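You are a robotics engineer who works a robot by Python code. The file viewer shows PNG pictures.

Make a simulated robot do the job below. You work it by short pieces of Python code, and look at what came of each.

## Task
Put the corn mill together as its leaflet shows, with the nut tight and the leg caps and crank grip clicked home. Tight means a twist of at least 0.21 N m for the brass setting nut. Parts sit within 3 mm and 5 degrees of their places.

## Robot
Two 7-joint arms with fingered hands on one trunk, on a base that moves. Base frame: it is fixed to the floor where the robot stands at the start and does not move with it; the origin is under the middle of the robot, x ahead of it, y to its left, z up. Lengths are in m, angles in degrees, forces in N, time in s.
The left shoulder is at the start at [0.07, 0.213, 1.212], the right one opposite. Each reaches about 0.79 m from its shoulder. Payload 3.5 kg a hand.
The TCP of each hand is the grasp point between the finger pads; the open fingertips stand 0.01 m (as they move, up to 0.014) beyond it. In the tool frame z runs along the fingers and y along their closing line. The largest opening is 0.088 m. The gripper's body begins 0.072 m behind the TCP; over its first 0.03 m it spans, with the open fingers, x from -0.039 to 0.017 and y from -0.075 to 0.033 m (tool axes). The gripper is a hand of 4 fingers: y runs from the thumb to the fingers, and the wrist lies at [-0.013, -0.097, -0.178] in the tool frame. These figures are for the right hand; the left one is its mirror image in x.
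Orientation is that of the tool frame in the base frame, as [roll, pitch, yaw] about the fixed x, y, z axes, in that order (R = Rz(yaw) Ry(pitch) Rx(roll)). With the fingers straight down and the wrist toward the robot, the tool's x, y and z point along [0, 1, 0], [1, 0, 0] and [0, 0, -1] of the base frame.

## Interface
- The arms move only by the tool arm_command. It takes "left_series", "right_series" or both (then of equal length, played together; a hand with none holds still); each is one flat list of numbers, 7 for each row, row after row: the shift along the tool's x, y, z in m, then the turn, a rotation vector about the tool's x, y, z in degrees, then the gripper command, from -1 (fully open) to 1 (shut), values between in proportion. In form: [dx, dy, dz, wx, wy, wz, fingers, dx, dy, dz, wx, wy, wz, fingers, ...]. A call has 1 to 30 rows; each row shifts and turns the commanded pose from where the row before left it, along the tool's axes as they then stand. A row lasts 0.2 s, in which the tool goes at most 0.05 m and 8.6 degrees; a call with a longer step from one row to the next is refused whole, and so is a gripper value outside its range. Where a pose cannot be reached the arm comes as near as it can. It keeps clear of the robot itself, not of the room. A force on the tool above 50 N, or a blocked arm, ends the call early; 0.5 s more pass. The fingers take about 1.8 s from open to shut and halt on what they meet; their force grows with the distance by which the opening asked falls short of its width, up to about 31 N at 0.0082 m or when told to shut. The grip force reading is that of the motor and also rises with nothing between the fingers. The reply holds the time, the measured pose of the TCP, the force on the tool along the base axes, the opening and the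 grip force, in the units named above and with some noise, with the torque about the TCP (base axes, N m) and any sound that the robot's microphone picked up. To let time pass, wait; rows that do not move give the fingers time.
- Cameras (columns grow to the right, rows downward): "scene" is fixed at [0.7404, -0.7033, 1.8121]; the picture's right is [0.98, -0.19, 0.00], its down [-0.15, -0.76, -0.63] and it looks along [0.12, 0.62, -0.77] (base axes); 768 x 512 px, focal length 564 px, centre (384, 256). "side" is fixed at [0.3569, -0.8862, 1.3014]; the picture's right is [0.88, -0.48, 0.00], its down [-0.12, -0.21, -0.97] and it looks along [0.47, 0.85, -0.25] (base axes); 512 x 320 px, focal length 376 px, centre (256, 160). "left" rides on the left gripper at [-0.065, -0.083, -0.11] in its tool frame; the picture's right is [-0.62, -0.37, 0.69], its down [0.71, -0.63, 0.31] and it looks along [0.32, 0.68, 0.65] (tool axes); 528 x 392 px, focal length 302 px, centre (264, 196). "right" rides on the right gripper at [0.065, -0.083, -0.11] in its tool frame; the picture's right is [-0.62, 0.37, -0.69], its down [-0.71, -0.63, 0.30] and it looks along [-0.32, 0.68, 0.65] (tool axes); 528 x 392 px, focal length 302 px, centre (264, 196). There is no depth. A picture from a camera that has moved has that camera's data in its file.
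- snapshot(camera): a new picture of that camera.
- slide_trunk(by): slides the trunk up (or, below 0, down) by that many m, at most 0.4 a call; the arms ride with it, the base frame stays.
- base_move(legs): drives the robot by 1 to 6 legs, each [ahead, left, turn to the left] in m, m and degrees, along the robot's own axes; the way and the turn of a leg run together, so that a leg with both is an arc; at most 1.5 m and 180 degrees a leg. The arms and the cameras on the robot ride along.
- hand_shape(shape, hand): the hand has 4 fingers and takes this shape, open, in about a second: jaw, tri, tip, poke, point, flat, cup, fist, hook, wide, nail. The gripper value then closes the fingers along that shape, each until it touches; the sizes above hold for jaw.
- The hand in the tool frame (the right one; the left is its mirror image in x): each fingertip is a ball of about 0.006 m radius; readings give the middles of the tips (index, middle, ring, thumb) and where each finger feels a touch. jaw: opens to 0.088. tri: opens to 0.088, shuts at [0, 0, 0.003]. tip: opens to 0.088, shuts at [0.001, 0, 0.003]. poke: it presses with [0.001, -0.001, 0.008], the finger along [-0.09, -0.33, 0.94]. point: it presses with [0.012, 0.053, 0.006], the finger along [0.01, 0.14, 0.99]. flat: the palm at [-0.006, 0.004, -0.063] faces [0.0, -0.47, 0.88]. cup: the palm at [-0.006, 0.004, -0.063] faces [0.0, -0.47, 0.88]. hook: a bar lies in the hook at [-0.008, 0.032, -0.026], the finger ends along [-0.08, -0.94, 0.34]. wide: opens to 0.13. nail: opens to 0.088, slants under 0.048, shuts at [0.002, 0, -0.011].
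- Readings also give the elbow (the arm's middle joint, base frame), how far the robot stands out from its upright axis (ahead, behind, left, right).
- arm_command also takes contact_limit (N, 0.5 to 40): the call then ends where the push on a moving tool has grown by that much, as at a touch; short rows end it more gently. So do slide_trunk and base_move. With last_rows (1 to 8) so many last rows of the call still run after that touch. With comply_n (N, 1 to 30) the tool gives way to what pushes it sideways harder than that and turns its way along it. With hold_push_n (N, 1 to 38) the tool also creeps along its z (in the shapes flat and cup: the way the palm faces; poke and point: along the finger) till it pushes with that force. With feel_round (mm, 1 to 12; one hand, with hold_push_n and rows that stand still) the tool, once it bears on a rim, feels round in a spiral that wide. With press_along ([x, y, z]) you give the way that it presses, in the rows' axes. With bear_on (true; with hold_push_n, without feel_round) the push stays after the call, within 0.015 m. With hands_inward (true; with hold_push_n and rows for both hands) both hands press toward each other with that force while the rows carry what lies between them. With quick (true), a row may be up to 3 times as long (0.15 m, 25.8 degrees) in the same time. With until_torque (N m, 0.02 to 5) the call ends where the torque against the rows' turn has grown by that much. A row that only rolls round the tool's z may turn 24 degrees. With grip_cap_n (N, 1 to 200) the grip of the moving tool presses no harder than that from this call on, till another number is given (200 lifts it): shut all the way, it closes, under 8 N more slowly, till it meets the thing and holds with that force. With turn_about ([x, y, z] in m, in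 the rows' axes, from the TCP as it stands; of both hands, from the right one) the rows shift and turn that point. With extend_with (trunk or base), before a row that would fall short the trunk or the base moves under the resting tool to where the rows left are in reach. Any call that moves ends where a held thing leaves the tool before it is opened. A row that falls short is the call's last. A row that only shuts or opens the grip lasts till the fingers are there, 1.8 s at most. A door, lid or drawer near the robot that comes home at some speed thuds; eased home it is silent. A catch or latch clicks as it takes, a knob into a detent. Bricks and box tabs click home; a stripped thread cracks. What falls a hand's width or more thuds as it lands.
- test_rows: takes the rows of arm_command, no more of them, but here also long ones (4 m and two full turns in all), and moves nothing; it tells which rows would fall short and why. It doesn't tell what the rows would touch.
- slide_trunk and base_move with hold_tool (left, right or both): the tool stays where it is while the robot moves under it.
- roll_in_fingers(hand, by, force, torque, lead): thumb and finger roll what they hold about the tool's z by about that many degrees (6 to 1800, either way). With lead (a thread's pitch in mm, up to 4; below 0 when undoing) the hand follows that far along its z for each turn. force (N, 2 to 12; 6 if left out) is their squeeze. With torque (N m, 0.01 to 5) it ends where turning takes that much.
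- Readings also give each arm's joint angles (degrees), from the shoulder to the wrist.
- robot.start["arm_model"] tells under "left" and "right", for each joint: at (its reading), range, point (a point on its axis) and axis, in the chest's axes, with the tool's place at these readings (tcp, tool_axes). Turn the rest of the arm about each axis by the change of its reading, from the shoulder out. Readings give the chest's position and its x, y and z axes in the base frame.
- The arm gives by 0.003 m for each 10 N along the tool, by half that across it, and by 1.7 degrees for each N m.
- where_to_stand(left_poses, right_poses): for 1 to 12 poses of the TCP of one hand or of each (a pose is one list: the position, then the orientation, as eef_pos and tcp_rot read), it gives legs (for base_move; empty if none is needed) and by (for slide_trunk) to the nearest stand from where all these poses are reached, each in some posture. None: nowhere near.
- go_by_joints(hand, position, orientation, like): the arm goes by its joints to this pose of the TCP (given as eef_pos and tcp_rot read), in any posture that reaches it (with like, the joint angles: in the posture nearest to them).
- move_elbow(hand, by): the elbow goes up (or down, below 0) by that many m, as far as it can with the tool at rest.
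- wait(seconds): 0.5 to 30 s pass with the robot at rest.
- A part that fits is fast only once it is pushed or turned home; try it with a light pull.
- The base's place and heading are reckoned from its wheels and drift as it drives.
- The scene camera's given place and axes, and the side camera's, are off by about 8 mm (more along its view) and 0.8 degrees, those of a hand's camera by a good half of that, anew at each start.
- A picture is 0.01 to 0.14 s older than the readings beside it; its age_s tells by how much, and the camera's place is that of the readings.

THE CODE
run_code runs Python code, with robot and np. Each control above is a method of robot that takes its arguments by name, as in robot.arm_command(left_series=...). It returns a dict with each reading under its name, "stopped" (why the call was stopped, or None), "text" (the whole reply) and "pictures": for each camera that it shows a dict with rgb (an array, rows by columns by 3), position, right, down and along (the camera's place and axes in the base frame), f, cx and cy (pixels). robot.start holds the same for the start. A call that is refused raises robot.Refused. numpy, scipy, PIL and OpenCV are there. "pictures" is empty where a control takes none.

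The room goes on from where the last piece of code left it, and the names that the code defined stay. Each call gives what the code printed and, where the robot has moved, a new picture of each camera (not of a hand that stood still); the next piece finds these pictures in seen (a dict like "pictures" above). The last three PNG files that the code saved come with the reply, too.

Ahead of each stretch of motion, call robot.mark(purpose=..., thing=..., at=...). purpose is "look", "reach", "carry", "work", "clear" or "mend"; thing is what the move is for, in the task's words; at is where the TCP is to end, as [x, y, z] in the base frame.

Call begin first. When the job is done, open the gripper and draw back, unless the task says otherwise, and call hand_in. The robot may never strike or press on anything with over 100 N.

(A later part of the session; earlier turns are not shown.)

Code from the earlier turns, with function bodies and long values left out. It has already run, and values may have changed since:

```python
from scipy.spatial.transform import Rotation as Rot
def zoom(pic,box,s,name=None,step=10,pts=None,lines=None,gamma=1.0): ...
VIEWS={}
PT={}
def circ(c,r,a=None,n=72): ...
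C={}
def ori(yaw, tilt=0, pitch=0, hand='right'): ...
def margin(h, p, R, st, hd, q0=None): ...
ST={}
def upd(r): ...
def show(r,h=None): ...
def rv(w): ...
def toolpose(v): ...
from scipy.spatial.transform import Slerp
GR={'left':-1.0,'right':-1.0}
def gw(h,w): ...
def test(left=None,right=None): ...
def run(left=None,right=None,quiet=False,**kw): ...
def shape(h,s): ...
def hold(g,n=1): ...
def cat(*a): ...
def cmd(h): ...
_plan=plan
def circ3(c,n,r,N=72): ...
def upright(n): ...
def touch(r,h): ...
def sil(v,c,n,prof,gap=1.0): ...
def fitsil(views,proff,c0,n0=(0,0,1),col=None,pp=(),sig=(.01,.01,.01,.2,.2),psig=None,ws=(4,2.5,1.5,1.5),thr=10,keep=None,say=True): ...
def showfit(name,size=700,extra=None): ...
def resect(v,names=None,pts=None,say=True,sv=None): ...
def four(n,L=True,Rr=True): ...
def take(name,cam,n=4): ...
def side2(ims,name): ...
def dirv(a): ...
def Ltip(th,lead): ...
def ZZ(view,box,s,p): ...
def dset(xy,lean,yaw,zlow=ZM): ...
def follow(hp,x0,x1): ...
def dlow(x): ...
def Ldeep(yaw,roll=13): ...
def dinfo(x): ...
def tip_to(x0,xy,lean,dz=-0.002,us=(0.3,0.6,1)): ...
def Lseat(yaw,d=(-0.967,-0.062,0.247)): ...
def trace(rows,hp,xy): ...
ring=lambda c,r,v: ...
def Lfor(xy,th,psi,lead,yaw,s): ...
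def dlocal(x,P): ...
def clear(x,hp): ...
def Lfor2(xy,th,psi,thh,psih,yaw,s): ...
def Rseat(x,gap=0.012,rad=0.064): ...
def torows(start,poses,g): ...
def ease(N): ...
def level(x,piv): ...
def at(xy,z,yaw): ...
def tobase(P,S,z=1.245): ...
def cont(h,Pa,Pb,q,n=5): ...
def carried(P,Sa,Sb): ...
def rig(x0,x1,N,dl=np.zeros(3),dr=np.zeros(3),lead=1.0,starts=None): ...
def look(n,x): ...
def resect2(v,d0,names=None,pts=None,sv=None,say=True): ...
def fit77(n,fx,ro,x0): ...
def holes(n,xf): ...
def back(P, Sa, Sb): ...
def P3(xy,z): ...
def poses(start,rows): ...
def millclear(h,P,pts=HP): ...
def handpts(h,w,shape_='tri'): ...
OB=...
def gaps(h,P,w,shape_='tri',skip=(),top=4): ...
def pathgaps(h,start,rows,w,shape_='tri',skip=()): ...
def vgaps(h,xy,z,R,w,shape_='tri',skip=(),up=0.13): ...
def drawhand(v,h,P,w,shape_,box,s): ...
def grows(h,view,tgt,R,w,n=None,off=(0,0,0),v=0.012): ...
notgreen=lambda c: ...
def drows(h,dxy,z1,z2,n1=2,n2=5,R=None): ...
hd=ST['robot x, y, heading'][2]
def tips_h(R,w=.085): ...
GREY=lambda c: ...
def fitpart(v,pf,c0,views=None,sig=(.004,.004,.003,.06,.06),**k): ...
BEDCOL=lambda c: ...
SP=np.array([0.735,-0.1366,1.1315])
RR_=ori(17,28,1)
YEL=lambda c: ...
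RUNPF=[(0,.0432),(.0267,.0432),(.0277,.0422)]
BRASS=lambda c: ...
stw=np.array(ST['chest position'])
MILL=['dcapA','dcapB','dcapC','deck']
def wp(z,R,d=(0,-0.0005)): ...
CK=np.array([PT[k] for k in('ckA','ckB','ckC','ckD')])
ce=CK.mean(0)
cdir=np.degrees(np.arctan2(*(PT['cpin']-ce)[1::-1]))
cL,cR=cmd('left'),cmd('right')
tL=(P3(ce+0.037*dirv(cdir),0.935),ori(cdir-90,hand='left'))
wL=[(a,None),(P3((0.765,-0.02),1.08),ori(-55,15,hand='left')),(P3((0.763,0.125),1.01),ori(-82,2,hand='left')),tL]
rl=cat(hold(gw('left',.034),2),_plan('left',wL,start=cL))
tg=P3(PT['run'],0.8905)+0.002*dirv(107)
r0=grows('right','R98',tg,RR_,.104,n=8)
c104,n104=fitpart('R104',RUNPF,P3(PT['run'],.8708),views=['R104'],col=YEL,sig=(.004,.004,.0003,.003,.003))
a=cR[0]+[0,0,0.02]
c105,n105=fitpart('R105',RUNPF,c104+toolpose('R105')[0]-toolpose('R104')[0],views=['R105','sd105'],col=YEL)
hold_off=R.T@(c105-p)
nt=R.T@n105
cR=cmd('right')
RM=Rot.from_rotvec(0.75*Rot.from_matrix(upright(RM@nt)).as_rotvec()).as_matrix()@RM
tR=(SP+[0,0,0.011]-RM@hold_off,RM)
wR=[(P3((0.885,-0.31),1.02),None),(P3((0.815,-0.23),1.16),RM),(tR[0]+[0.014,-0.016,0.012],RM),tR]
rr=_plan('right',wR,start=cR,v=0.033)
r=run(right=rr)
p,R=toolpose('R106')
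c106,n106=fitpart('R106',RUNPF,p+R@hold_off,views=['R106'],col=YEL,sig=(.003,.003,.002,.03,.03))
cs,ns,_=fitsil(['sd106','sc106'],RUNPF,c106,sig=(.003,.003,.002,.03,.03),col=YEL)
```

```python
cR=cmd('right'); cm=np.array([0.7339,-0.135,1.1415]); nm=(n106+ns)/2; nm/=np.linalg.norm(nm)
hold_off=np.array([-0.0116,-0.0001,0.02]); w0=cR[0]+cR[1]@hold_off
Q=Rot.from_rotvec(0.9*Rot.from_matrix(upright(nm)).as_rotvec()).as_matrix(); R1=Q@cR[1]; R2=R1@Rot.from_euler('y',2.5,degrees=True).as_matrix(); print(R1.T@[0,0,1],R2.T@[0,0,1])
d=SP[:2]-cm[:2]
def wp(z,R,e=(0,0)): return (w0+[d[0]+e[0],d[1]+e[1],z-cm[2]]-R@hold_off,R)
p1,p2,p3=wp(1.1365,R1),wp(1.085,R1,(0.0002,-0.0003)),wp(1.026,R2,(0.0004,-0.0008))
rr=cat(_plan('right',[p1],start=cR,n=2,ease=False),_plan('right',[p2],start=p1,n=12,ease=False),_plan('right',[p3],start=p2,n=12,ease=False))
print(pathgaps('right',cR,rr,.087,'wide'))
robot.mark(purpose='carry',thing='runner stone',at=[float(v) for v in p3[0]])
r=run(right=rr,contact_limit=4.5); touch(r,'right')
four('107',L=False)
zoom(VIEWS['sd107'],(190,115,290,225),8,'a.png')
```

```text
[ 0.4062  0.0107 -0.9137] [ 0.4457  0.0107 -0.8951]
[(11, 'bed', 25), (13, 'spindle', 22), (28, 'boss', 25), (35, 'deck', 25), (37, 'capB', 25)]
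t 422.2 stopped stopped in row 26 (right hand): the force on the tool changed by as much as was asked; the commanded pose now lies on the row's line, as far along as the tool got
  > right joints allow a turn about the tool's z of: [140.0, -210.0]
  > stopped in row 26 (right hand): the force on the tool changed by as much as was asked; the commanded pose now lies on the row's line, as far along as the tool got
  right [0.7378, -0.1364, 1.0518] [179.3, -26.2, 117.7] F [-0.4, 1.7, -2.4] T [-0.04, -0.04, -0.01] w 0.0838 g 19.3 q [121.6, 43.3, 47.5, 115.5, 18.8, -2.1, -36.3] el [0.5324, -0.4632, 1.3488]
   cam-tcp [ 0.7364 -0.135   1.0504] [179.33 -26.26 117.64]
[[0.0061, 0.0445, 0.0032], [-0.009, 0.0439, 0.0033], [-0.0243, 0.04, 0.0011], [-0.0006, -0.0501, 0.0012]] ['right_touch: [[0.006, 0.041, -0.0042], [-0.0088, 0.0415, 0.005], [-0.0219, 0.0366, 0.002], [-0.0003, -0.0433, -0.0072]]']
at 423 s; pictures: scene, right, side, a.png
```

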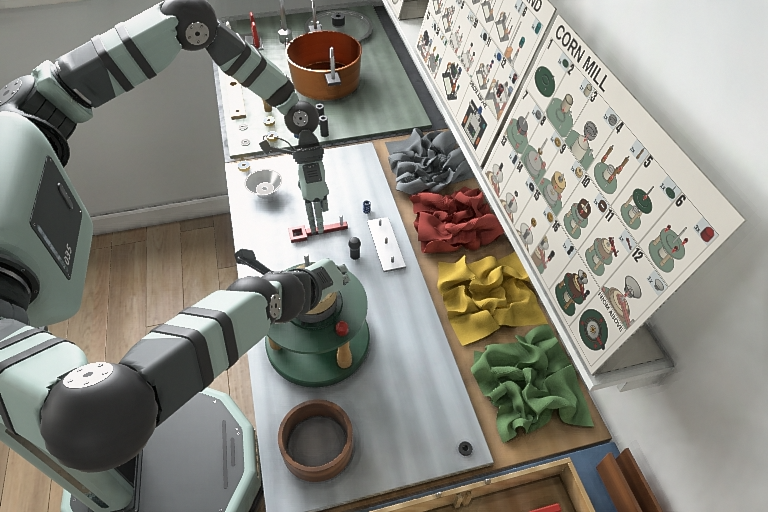

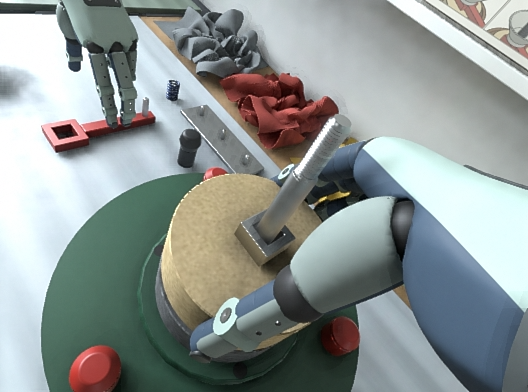

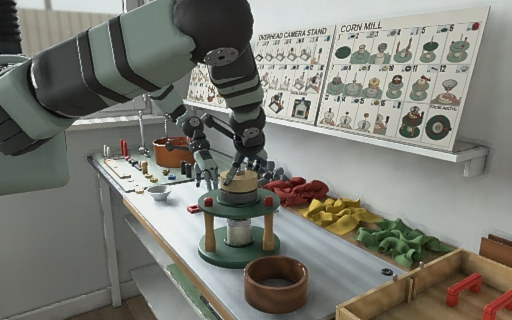

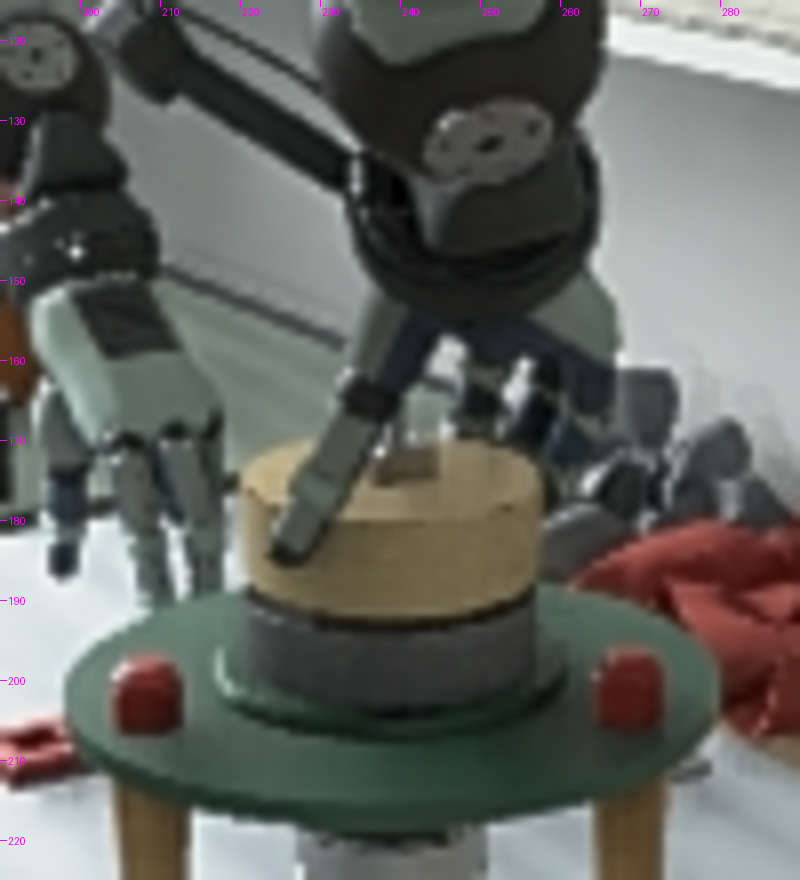

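```python
BROWN=lambda c:(c[...,0]>c[...,1]*1.2)&(c[...,0]>c[...,2]*1.35)
cH,nH,ppH=fitsil(['sc107','sd107','L103','L102','L86'],lambda q:[(0,q[0]),(q[1]-.001,q[0]),(q[1],q[0]-.001)],P3(C['hooptop'],.871),pp=(.061,.049),sig=(.003,.003,.0004,.002,.002),col=BROWN); showfit('a.png',330,extra=circ(P3(cH,cH[2]+ppH[1]),.0532,n=40))
stw=np.array(ST['chest position'])
OB['run']=(SP[:2],.0432,1.028,1.0565); OB['runboss']=(SP[:2],.014,1.05,1.068)
for y in(50,62,75,90):
    o=[]
    for pp_,pit in((P3(cH-0.057*dirv(y),.915),18),(P3(SP-0.057*dirv(y),1.19),18),(P3(SP-0.062*dirv(y),1.04),25)):
        m,q=margin('right',pp_,ori(y,0,pit),stw,hd,np.array([110,45,45,100,15,-20,-80.])); o.append((int(m),np.round(q).astype(int).tolist()))
    print(y,o)
side2([zoom(VIEWS['R90'],(0,0,300,392),2.2),zoom(VIEWS['sd107'],(235,245,320,320),10)],'b.png')
```

```text
c [ 0.7077 -0.3418  0.8709] lean [0.01 0.01] pp [0.061  0.0498] +- [0.09 0.12 0.18 0.1  0.1 ]
    {'sc107': (160, 0.14), 'sd107': (168, 0.15), 'L103': (265, 0.18), 'L102': (179, 0.67), 'L86': (202, 0.41)}
50 [(37, [125, 56, -17, 106, -42, -16, -98]), (14, [89, 61, 126, 129, 66, -2, -65]), (12, [131, 10, -19, 132, -69, 18, -81])]
62 [(47, [122, 61, -6, 97, -31, -33, -103]), (23, [93, 62, 118, 120, 59, -15, -81]), (22, [133, 22, -12, 122, -56, -1, -82])]
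75 [(57, [112, 63, 13, 86, -18, -49, -113]), (34, [108, 61, 94, 109, 48, -31, -93]), (34, [130, 30, -2, 110, -47, -20, -83])]
90 [(49, [101, 54, 17, 70, -31, -65, -107]), (47, [122, 52, 69, 96, 36, -52, -103]), (48, [121, 39, 18, 95, -32, -43, -89])]
at 423 s; pictures: a.png, b.png
```

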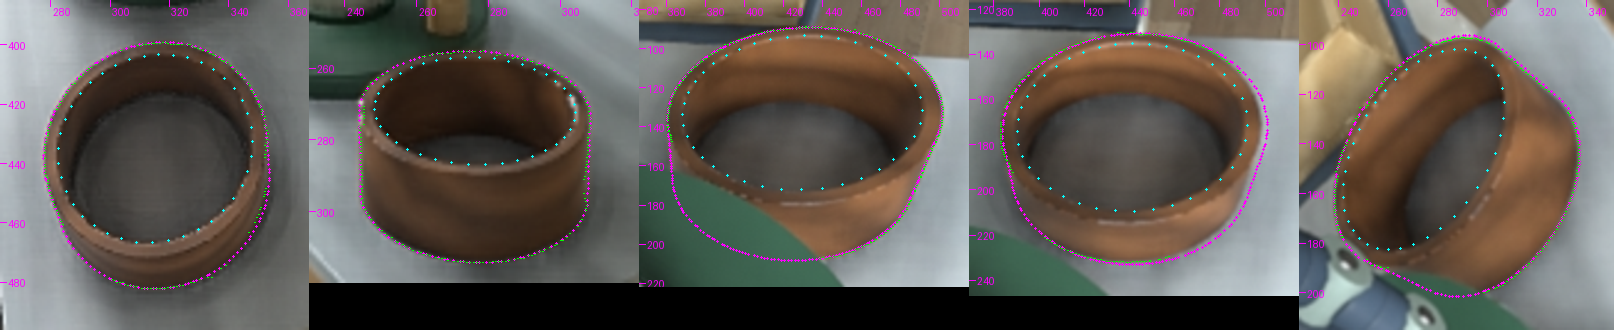

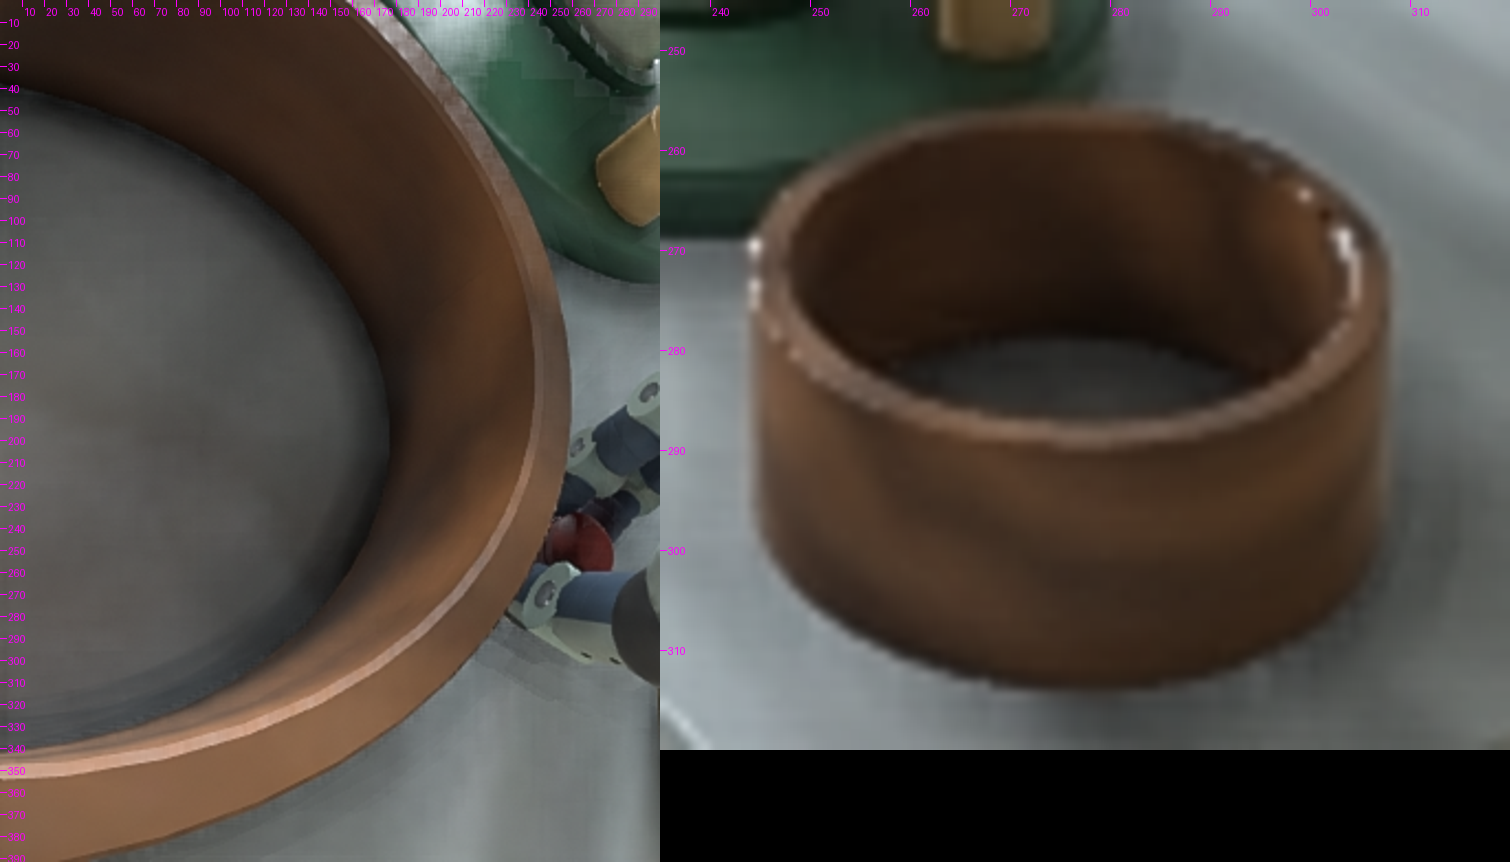

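```python
HOOPPF=[(0,.061),(.0488,.061),(.0498,.060)]; OB['hoop']=(cH[:2],.061,.871,.921)
cR=cmd('right'); RH=ori(75,0,15); pinch=P3(cH-0.057*dirv(75),0.9127); tR=(pinch+[0,0,0.04]-RH@np.array([0,0,.003]),RH)
a=cR[0]+[0,0,-0.0012]
wR=[(a-0.04*cR[1][:,2]+[0,0,0.003],None),(P3((0.745,-0.26),1.085),ori(48,15,7)),(P3((0.70,-0.385),1.01),ori(72,2,14)),tR]
rr=cat(_plan('right',[(a,None)],start=cR,n=1,ease=False),hold(gw('right',.104),1),_plan('right',wR,start=(a,cR[1]))); rr[1:,6]=gw('right',.104); rr[7:,6]=gw('right',.085)
print(len(rr),pathgaps('right',cR,rr,.104,'wide',skip=('boss',))); t=test(right=rr)
robot.mark(purpose='clear',thing='runner stone',at=[float(v) for v in tR[0]])
r=run(right=rr); shape('right','tri')
four('108')
cH2,_,_=fitsil(['R108'],HOOPPF,cH,sig=(.003,.003,.0001,.001,.001),col=BROWN)
cU2,nU2,_=fitsil(['sc108','sd108'],RUNPF,P3(SP,1.0285),sig=(.003,.003,.003,.03,.03),col=YEL)
side2([zoom(VIEWS['sc108'],(270,235,360,325),8,lines=[sil('sc108',cU2,nU2,RUNPF,3)[2]]),zoom(VIEWS['sd108'],(195,135,285,225),8,lines=[sil('sd108',cU2,nU2,RUNPF,3)[2]])],'a.png')
```

```text
15 [(5, 'run', 0), (14, 'spindle', 0), (22, 'bed', 0), (28, 'runboss', 0), (41, 'capB', 0)]
TEST every row is in reach
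right fingertips at the last pose, as now bent (base frame): [[0.699, -0.354, 0.965], [0.713, -0.358, 0.964], [0.726, -0.366, 0.965], [0.68, -0.444, 0.942]]
t 429.9 stopped None
  > right joints allow a turn about the tool's z of: [330.0, -120.0]
  right [0.6935, -0.3983, 0.9559] [165.1, 0.2, 165.0] F [0.2, -0.2, -0.2] T [0.0, 0.02, 0.01] w 0.0843 g 0.2 q [125.0, 69.6, 19.3, 92.9, 10.4, -48.1, -123.8] el [0.4352, -0.5522, 1.2862]
   cam-tcp [ 0.6919 -0.3978  0.9547] [165.18  -0.01 164.99]
right tri 0.087 [[0.0068, 0.0465, 0.0042], [-0.0067, 0.0495, 0.0021], [-0.0213, -0.0064, -0.0417], [0.0002, -0.0503, 0.0009]]
c [ 0.7073 -0.3396  0.8708] lean [0.04 0.02] pp [] +- [0.13 0.1  0.09 0.06 0.06]
    {'R108': (220, 0.21)}
c [ 0.7352 -0.1372  1.0276] lean [-0.05 -0.21] pp [] +- [0.35 0.6  0.8  1.05 0.84]
    {'sc108': (121, 0.15), 'sd108': (26, 0.09)}
at 432 s; pictures: scene, right, side, a.png
```

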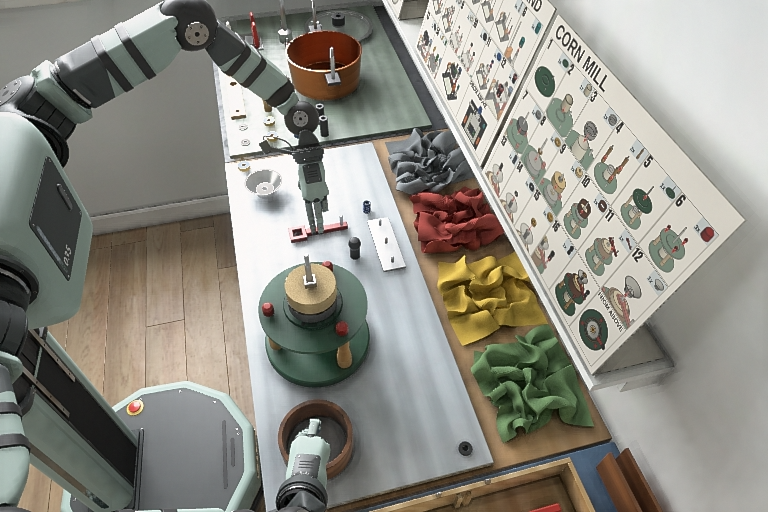

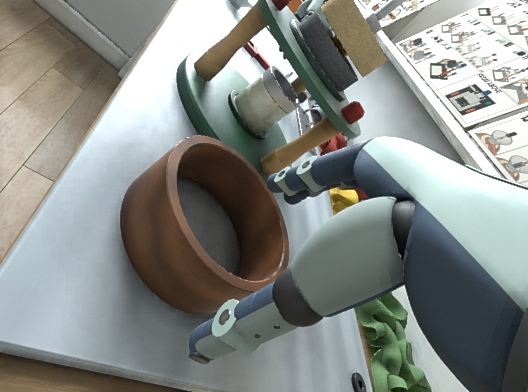

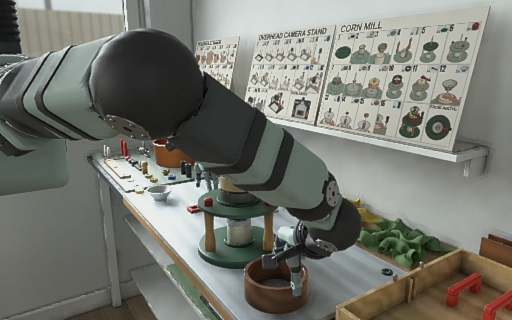

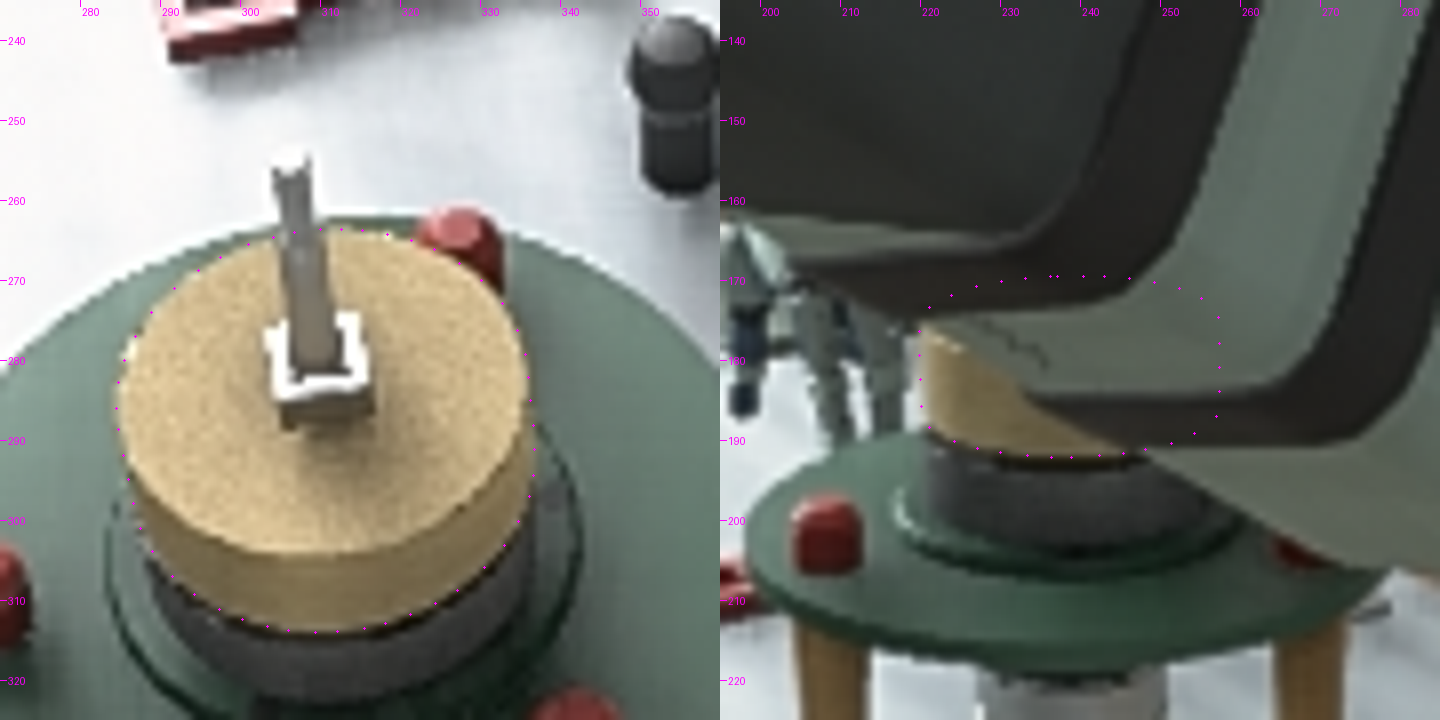

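```python
hc=np.array([0.7075,-0.3404,0.871]); pinch=P3(hc-0.057*dirv(75),0.9127)
rr=grows('right','R108',pinch,RH,.026,n=7,off=(0,0,.003)); rr[:,6]=np.minimum(np.linspace(gw('right',.06),gw('right',.012),7),gw('right',.026))
robot.mark(purpose='reach',thing='hoop',at=[float(v) for v in pinch])
r=run(right=cat(rr,hold(1.,3)),grip_cap_n=18); touch(r,'right')
take('R109','right'); c109,n109=fitpart('R109',HOOPPF,hc,col=BROWN,sig=(.004,.004,.001,.03,.03))
cR=cmd('right'); a=cR[0]+[0,0,0.02]
robot.mark(purpose='carry',thing='hoop',at=[float(v) for v in a])
if r['right_finger_force']>10:
    r=run(right=_plan('right',[(a,None)],start=cR,n=4)); touch(r,'right')
    four('110',L=False); c110,n110=fitpart('R110',HOOPPF,c109+[0,0,.017],views=['R110'],col=BROWN,sig=(.004,.004,.006,.15,.15),ws=(10,6,3,1.5,1.5)); showfit('a.png',600)
```

```text
right err [-0.8863 -0.0955 -1.0562]
t 437.3 stopped None
  > right joints allow a turn about the tool's z of: [330.0, -120.0]
  right [0.6927, -0.3969, 0.9165] [165.1, 0.0, 165.2] F [0.2, -0.6, -0.1] T [-0.02, -0.01, 0.03] w 0.0035 g 18.0 q [112.9, 67.0, 22.9, 89.1, 2.1, -46.9, -122.8] el [0.4538, -0.5466, 1.2715]
   cam-tcp [ 0.6937 -0.3952  0.9147] [165.16   0.07 165.03]
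[[0.0076, 0.0065, 0.0033], [-0.0089, 0.0072, 0.0025], [-0.0207, -0.0058, -0.0526], [0.0005, -0.0075, 0.0021]] ['right_touch: [[0.007, 0.004, 0.0026], [-0.0101, 0.004, 0.0021], -, [-0.0003, -0.0046, 0.0029]]']
c [ 0.7105 -0.3393  0.8687] lean [0.1  1.19] pp [] +- [0.39 0.32 0.29 0.41 0.21]
    {'R109': (209, 0.11)}
   in tool [-0.0017  0.0446  0.0595] [ 0.0024  0.2759 -0.9612]
t 439.3 stopped None
  > right joints allow a turn about the tool's z of: [330.0, -120.0]
  right [0.6943, -0.3956, 0.9352] [165.2, -0.1, 165.1] F [-0.5, -0.4, -0.9] T [-0.07, 0.0, 0.0] w 0.0035 g 18.5 q [118.9, 67.9, 20.7, 91.2, 5.5, -47.3, -122.9] el [0.443, -0.5481, 1.2786]
   cam-tcp [ 0.6943 -0.3954  0.9355] [165.3    0.06 164.95]
[[0.007, 0.0068, 0.0038], [-0.0089, 0.0072, 0.0025], [-0.021, -0.0042, -0.0552], [0.0005, -0.0075, 0.0021]] ['right_touch: [[0.007, 0.0044, 0.0025], [-0.0097, 0.0038, 0.0014], -, [-0.0012, -0.0056, 0.0023]]']
c [ 0.711  -0.3407  0.8875] lean [0.7  2.81] pp [] +- [0.31 0.24 0.23 0.34 0.16]
    {'R110': (239, 0.12)}
   in tool [-0.0019  0.0433  0.061 ] [-0.0003  0.3025 -0.9532]
at 440 s; pictures: scene, right, side, a.png
```

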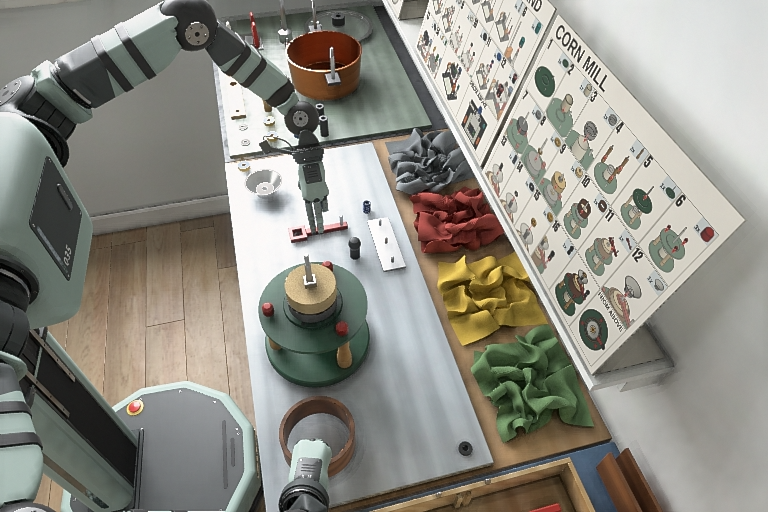

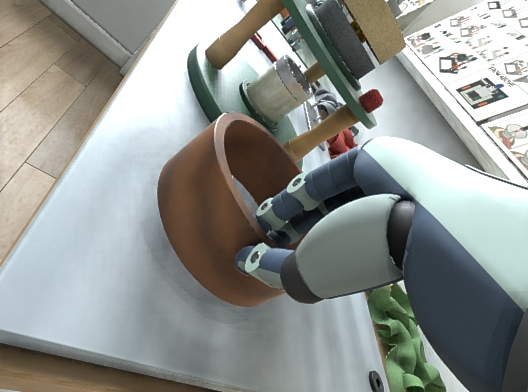

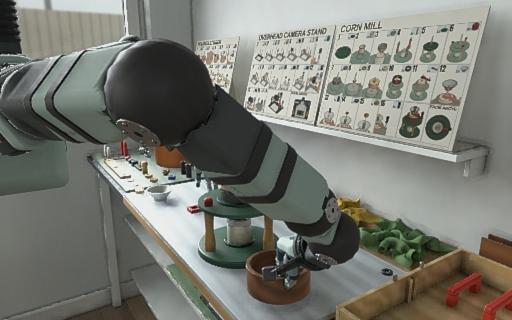

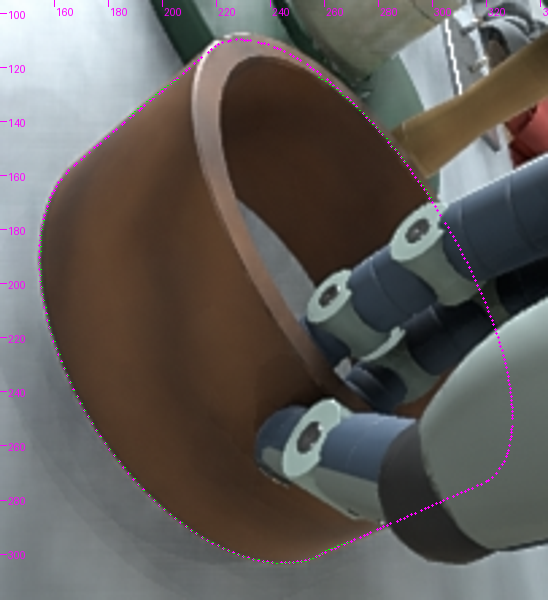

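```python
OB.pop('hoop'); p,R=toolpose('R110'); hoff=R.T@(c110-p); hn=R.T@n110
u_=dirv(75); TH=np.radians(8); nT=np.cos(TH)*np.array([0,0,1.])-np.sin(TH)*u_
def align(n0,n1):
    w=np.cross(n0,n1); s_=np.linalg.norm(w); return np.eye(3) if s_<1e-9 else rv(w/s_*np.arctan2(s_,n0@n1))
RT_=align(RH@hn,nT)@RH; cen=np.r_[SP[:2],0]+(-0.0535+0.0532*np.cos(TH))*u_
hp=lambda c,R:(np.array(c)-R@hoff,R)
cR=cmd('right'); c0_=cR[0]+cR[1]@hoff
Rm=Slerp([0,1],Rot.from_matrix([RH,RT_]))(0.4).as_matrix()
wR=[hp(P3(c0_+[0.002,0.004,0],1.0),RH),hp(P3((0.722,-0.265),1.135),Rm),hp(P3((0.73,-0.185),1.16),Rm),hp(P3(cen-0.005*u_,1.135),RT_),hp(P3(cen,1.068),RT_)]
rr=_plan('right',wR,start=cR,v=0.03); print(len(rr),pathgaps('right',cR,rr,.008)); t=test(right=rr)
def hoopgap(P):
    c=P[0]+P[1]@hoff; n=P[1]@hn; W=np.vstack([circ3(c+z*n,n,r_) for z in(0,.025,.05) for r_ in(.053,.061)]); o=[]
    for k in('spindle','run','deck','capC'):
        cc_,r_,z0,z1=OB[k]; o.append(np.hypot(np.clip(np.linalg.norm(W[:,:2]-cc_,axis=1)-r_,0,None),np.clip(np.maximum(z0-W[:,2],W[:,2]-z1),0,None)).min())
    return int(min(o)*1e3)
print([hoopgap(P) for P in poses(cR,rr)])
```

```text
18 [(38, 'spindle', 17), (45, 'run', 17), (51, 'runboss', 17), (64, 'mat', 0), (74, 'bed', 17)]
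TEST every row is in reach
right fingertips at the last pose, as now bent (base frame): [[0.71, -0.193, 1.103], [0.724, -0.193, 1.104], [0.728, -0.231, 1.152], [0.719, -0.207, 1.1]]
[61, 49, 45, 45, 44, 52, 73, 72, 75, 63, 42, 27, 29, 36, 42, 40, 18, 10]
at 442 s; pictures: scene, side
```

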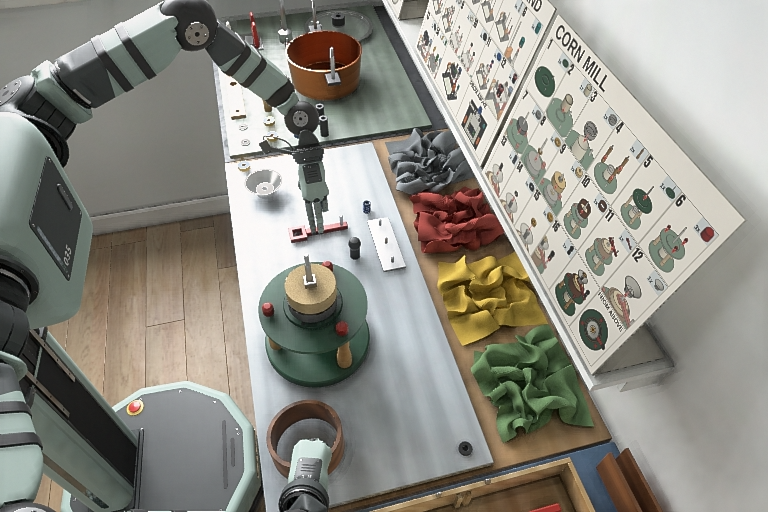

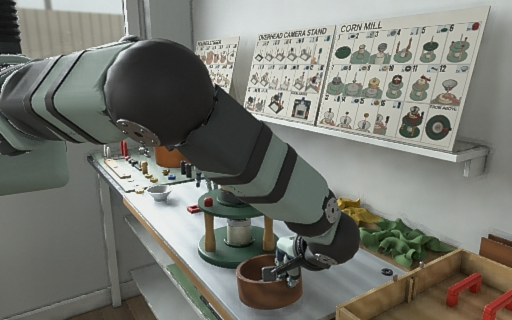

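```python
four('111',L=False)
r=upd(robot.wait(seconds=0.5)); show(r,'right'); touch(r,'right')
take('R112','right')
side2([zoom(VIEWS['R111'],(130,90,360,330),3.4),zoom(VIEWS['R112'],(130,90,360,330),3.4)],'a.png')
zoom(VIEWS['sd111'],(225,215,335,320),8,'b.png')
```

```text
t 445.0 stopped None
  right [0.6942, -0.3958, 0.9352] [165.2, -0.1, 165.1] F [0.5, 0.3, -0.9] T [-0.04, 0.02, -0.02] w 0.002 g 18.0 q [118.9, 68.0, 20.7, 91.2, 5.5, -47.3, -122.9] el [0.4442, -0.5509, 1.2773]
[[0.0062, 0.0072, 0.0036], [-0.0051, 0.005, 0.0024], [-0.021, -0.0042, -0.0552], [0.0057, -0.0087, 0.0023]] ['right_touch: [[0.0076, 0.0046, 0.003], [-0.0049, 0.0011, 0.001], -, [0.004, -0.0052, 0.0032]]']
at 445 s; pictures: scene, side, a.png, b.png
```

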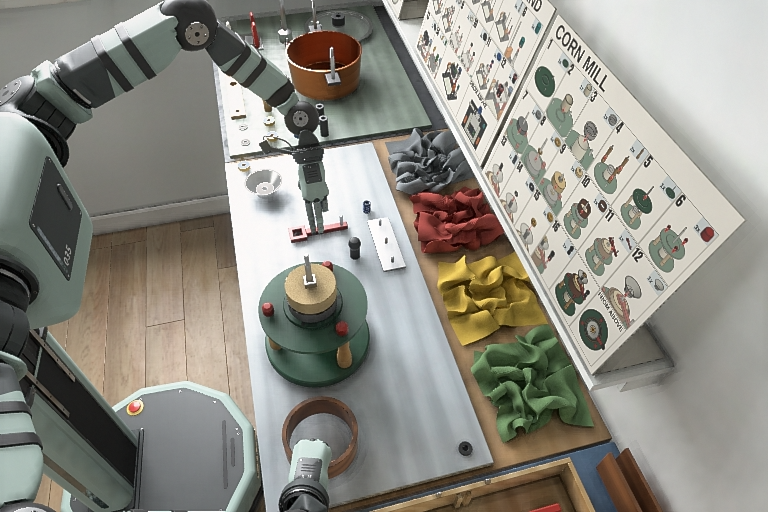

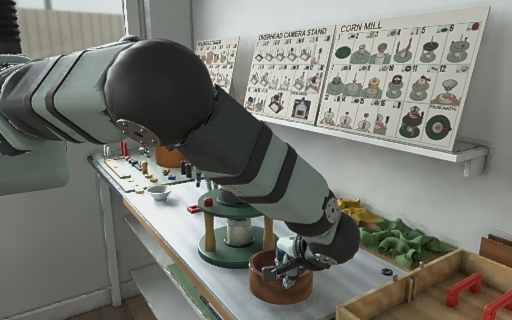

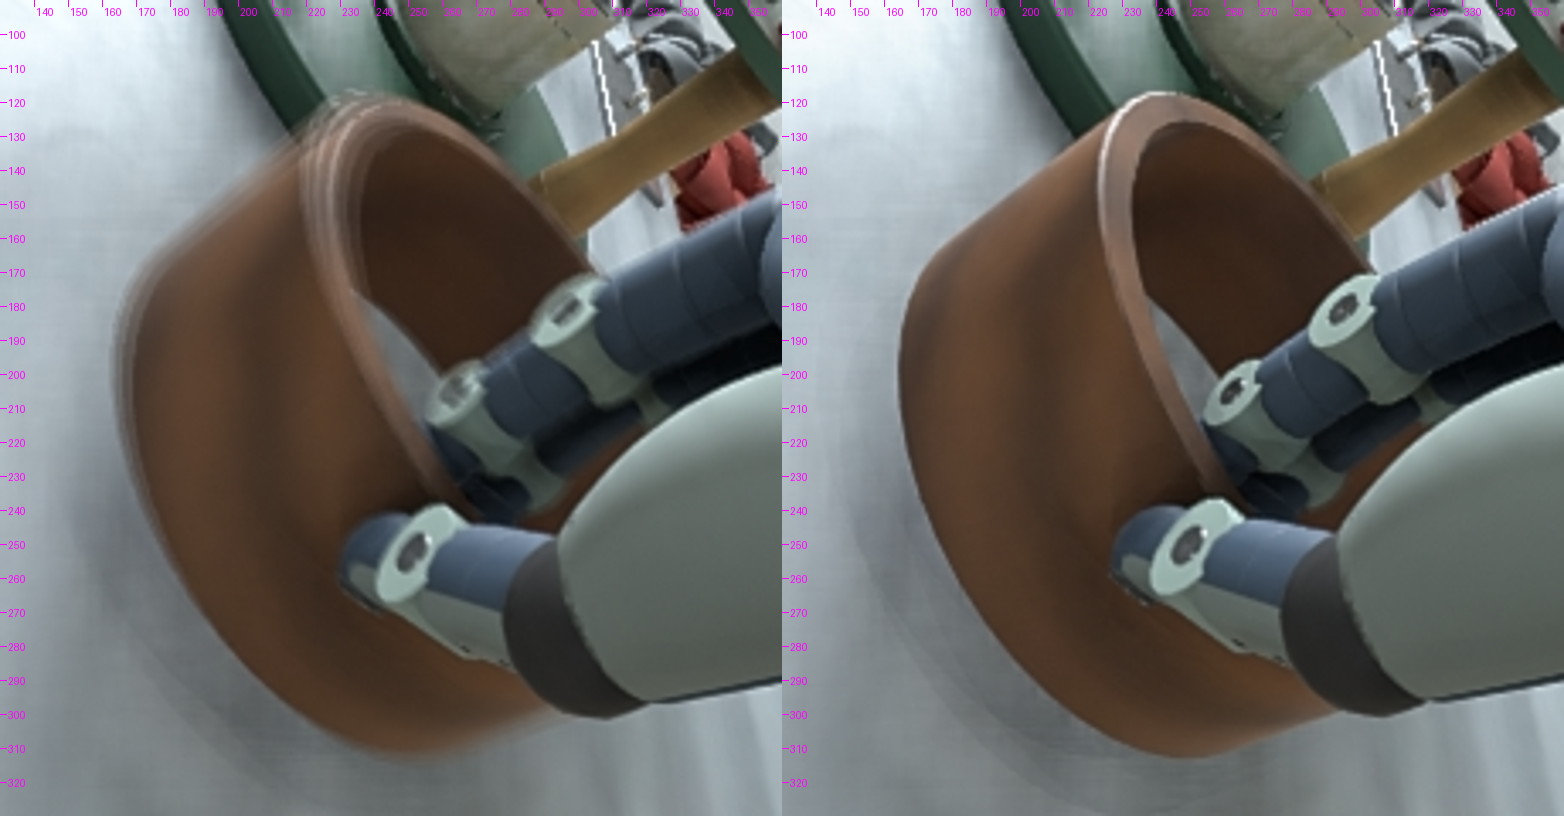

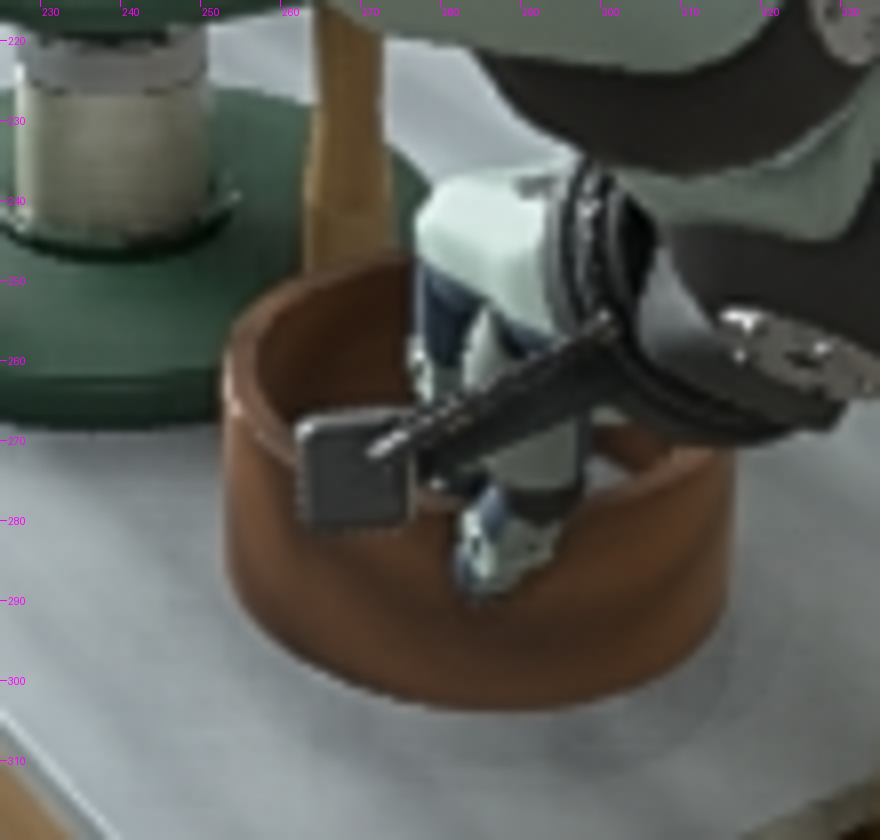

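```python
robot.mark(purpose='mend',thing='hoop',at=[float(v) for v in ST['right_eef_pos']])
r=run(right=hold(1.,4),grip_cap_n=11); touch(r,'right')
ims=[]; P_=[]
for i in range(3):
    take('R113_%d'%i,'right',n=1); v='R113_%d'%i
    c,n=fitpart(v,HOOPPF,c110,col=BROWN,sig=(.01,.01,.006,.15,.15),ws=(16,10,6,3,1.5,1.5)); P_.append((c,n))
    ims.append(zoom(VIEWS[v],(130,90,360,330),2.4,lines=[sil(v,c,n,HOOPPF,5)[2]]))
side2(ims,'a.png')
```

```text
t 446.4 stopped None
  > right joints allow a turn about the tool's z of: [330.0, -120.0]
  right [0.6942, -0.3958, 0.9352] [165.2, 0.0, 165.1] F [0.3, 0.8, -0.6] T [-0.1, -0.01, -0.01] w 0.0037 g 10.5 q [118.9, 68.0, 20.7, 91.2, 5.5, -47.3, -122.9] el [0.4442, -0.5509, 1.2773]
   cam-tcp [ 0.6942 -0.3955  0.9356] [165.28   0.09 164.95]
[[0.0075, 0.0065, 0.0025], [-0.0057, 0.0082, 0.0026], [-0.021, -0.0042, -0.0552], [-0.0026, -0.0091, 0.0028]] ['right_touch: [[0.0062, 0.002, 0.0019], [-0.0069, 0.004, 0.0016], -, [-0.0021, -0.0047, 0.0029]]']
c [ 0.7073 -0.343   0.8835] lean [-4.65  6.76] pp [] +- [0.37 0.31 0.29 0.35 0.2 ]
    {'R113_0': (217, 0.15)}
   in tool [0.0011 0.0391 0.0641] [ 0.1067  0.3408 -0.934 ]
c [ 0.7161 -0.3436  0.8859] lean [-5.39  4.86] pp [] +- [0.47 0.34 0.3  0.43 0.23]
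    {'R113_1': (200, 0.11)}
   in tool [-0.0076  0.0414  0.0623] [ 0.1111  0.3073 -0.9451]
c [ 0.7164 -0.3433  0.8857] lean [-5.53  4.7 ] pp [] +- [0.48 0.35 0.3  0.41 0.24]
    {'R113_2': (202, 0.12)}
   in tool [-0.0078  0.0416  0.0625] [ 0.1128  0.304  -0.946 ]
at 448 s; pictures: scene, side, a.png
```

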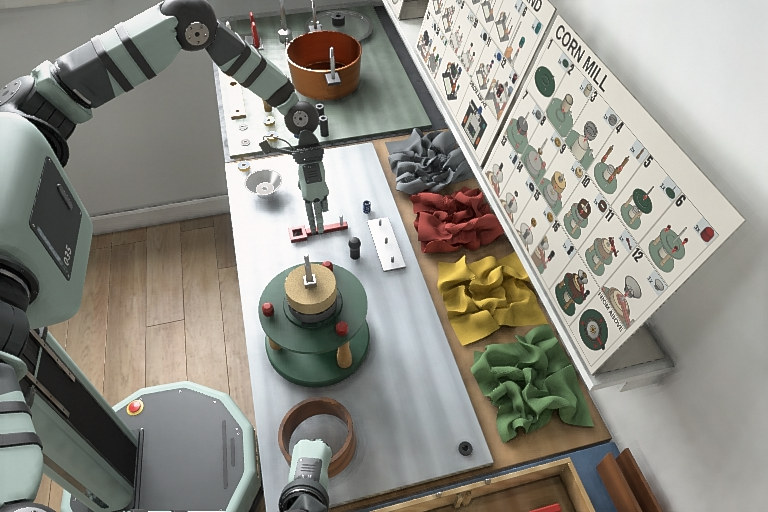

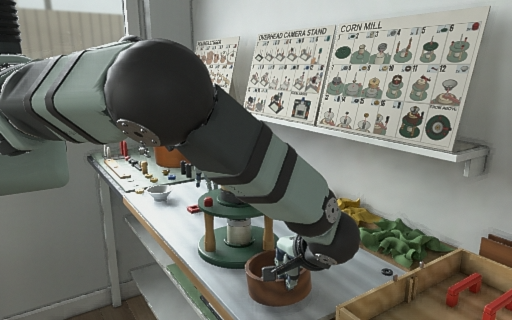

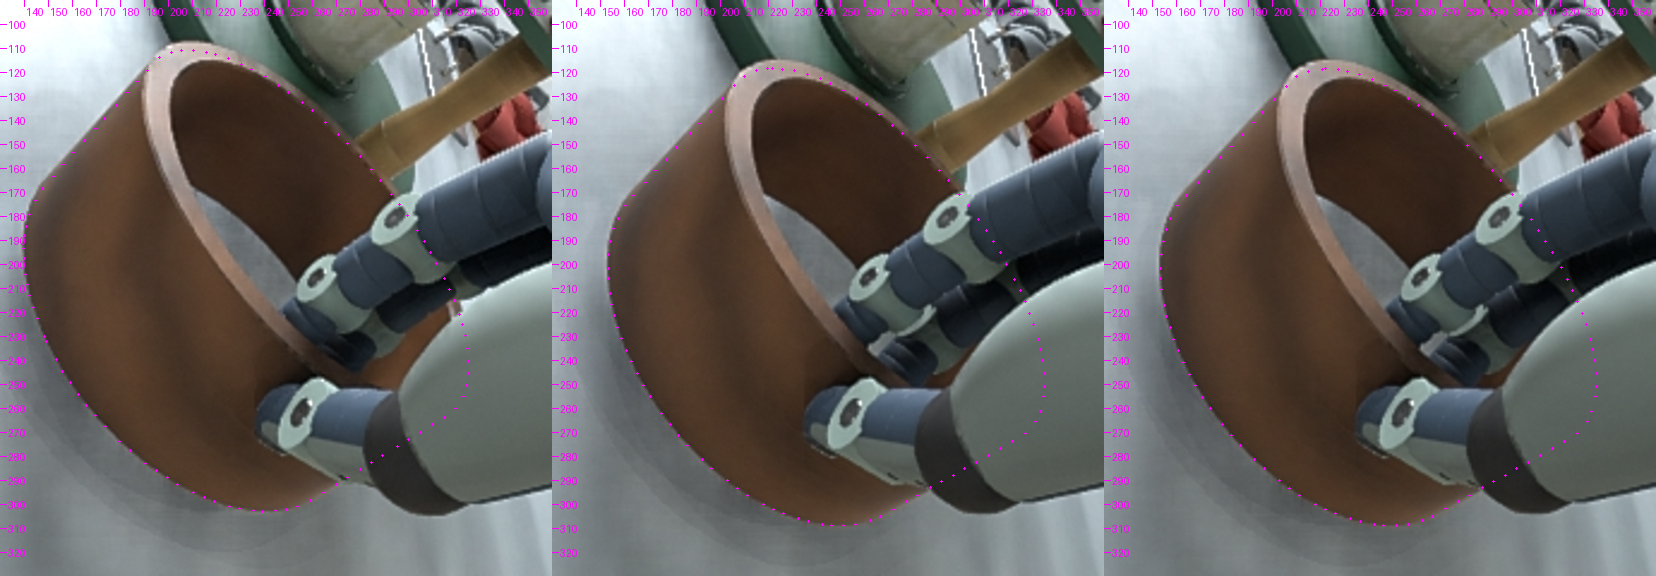

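```python
r=upd(robot.wait(seconds=0.5)); touch(r,'right'); print(r['t'],r['right_finger_force'],r.get('right_mean force'))
four('114',L=False)
HB=lambda c:(c[...,0]>c[...,1]*1.1)&(c[...,0]>c[...,2]*1.15)
c114,n114=fitpart('R114',HOOPPF,P_[-1][0],views=['R114','sc114','sd114'],n0=P_[-1][1],col=HB,sig=(.01,.01,.006,.15,.15),ws=(5,3,1.5,1.5)); showfit('a.png',520,extra=circ3(c114+n114*.0498,n114,.0532,50))
p,R=toolpose('R114')
for t_ in np.array(r['right_fingertips'])[[0,1,3]]:
    q=p+R@t_-c114; print('below rim %.1f mm, radius %.1f'%((.0498-q@n114)*1e3,np.linalg.norm(q-(q@n114)*n114)*1e3))
```

```text
[[0.0075, 0.0065, 0.0025], [-0.0088, 0.0061, 0.0022], [-0.021, -0.0042, -0.0552], [-0.0014, -0.01, 0.0032]] ['right_touch: [[0.0076, 0.0026, 0.0019], [-0.0098, 0.002, 0.0009], -, [-0.002, -0.0056, 0.0041]]']
450.6 10.5 [0.19, -0.29, -1.21]
c [ 0.7171 -0.3441  0.8897] lean [-4.59  2.29] pp [] +- [0.14 0.16 0.16 0.25 0.14]
    {'R114': (291, 0.09), 'sc114': (99, 0.73), 'sd114': (95, 0.64)}
   in tool [-0.0087  0.0421  0.0585] [ 0.0864  0.2701 -0.9589]
below rim 4.3 mm, radius 51.0
below rim 5.6 mm, radius 50.1
below rim 10.2 mm, radius 65.3
at 451 s; pictures: scene, side, a.png
```

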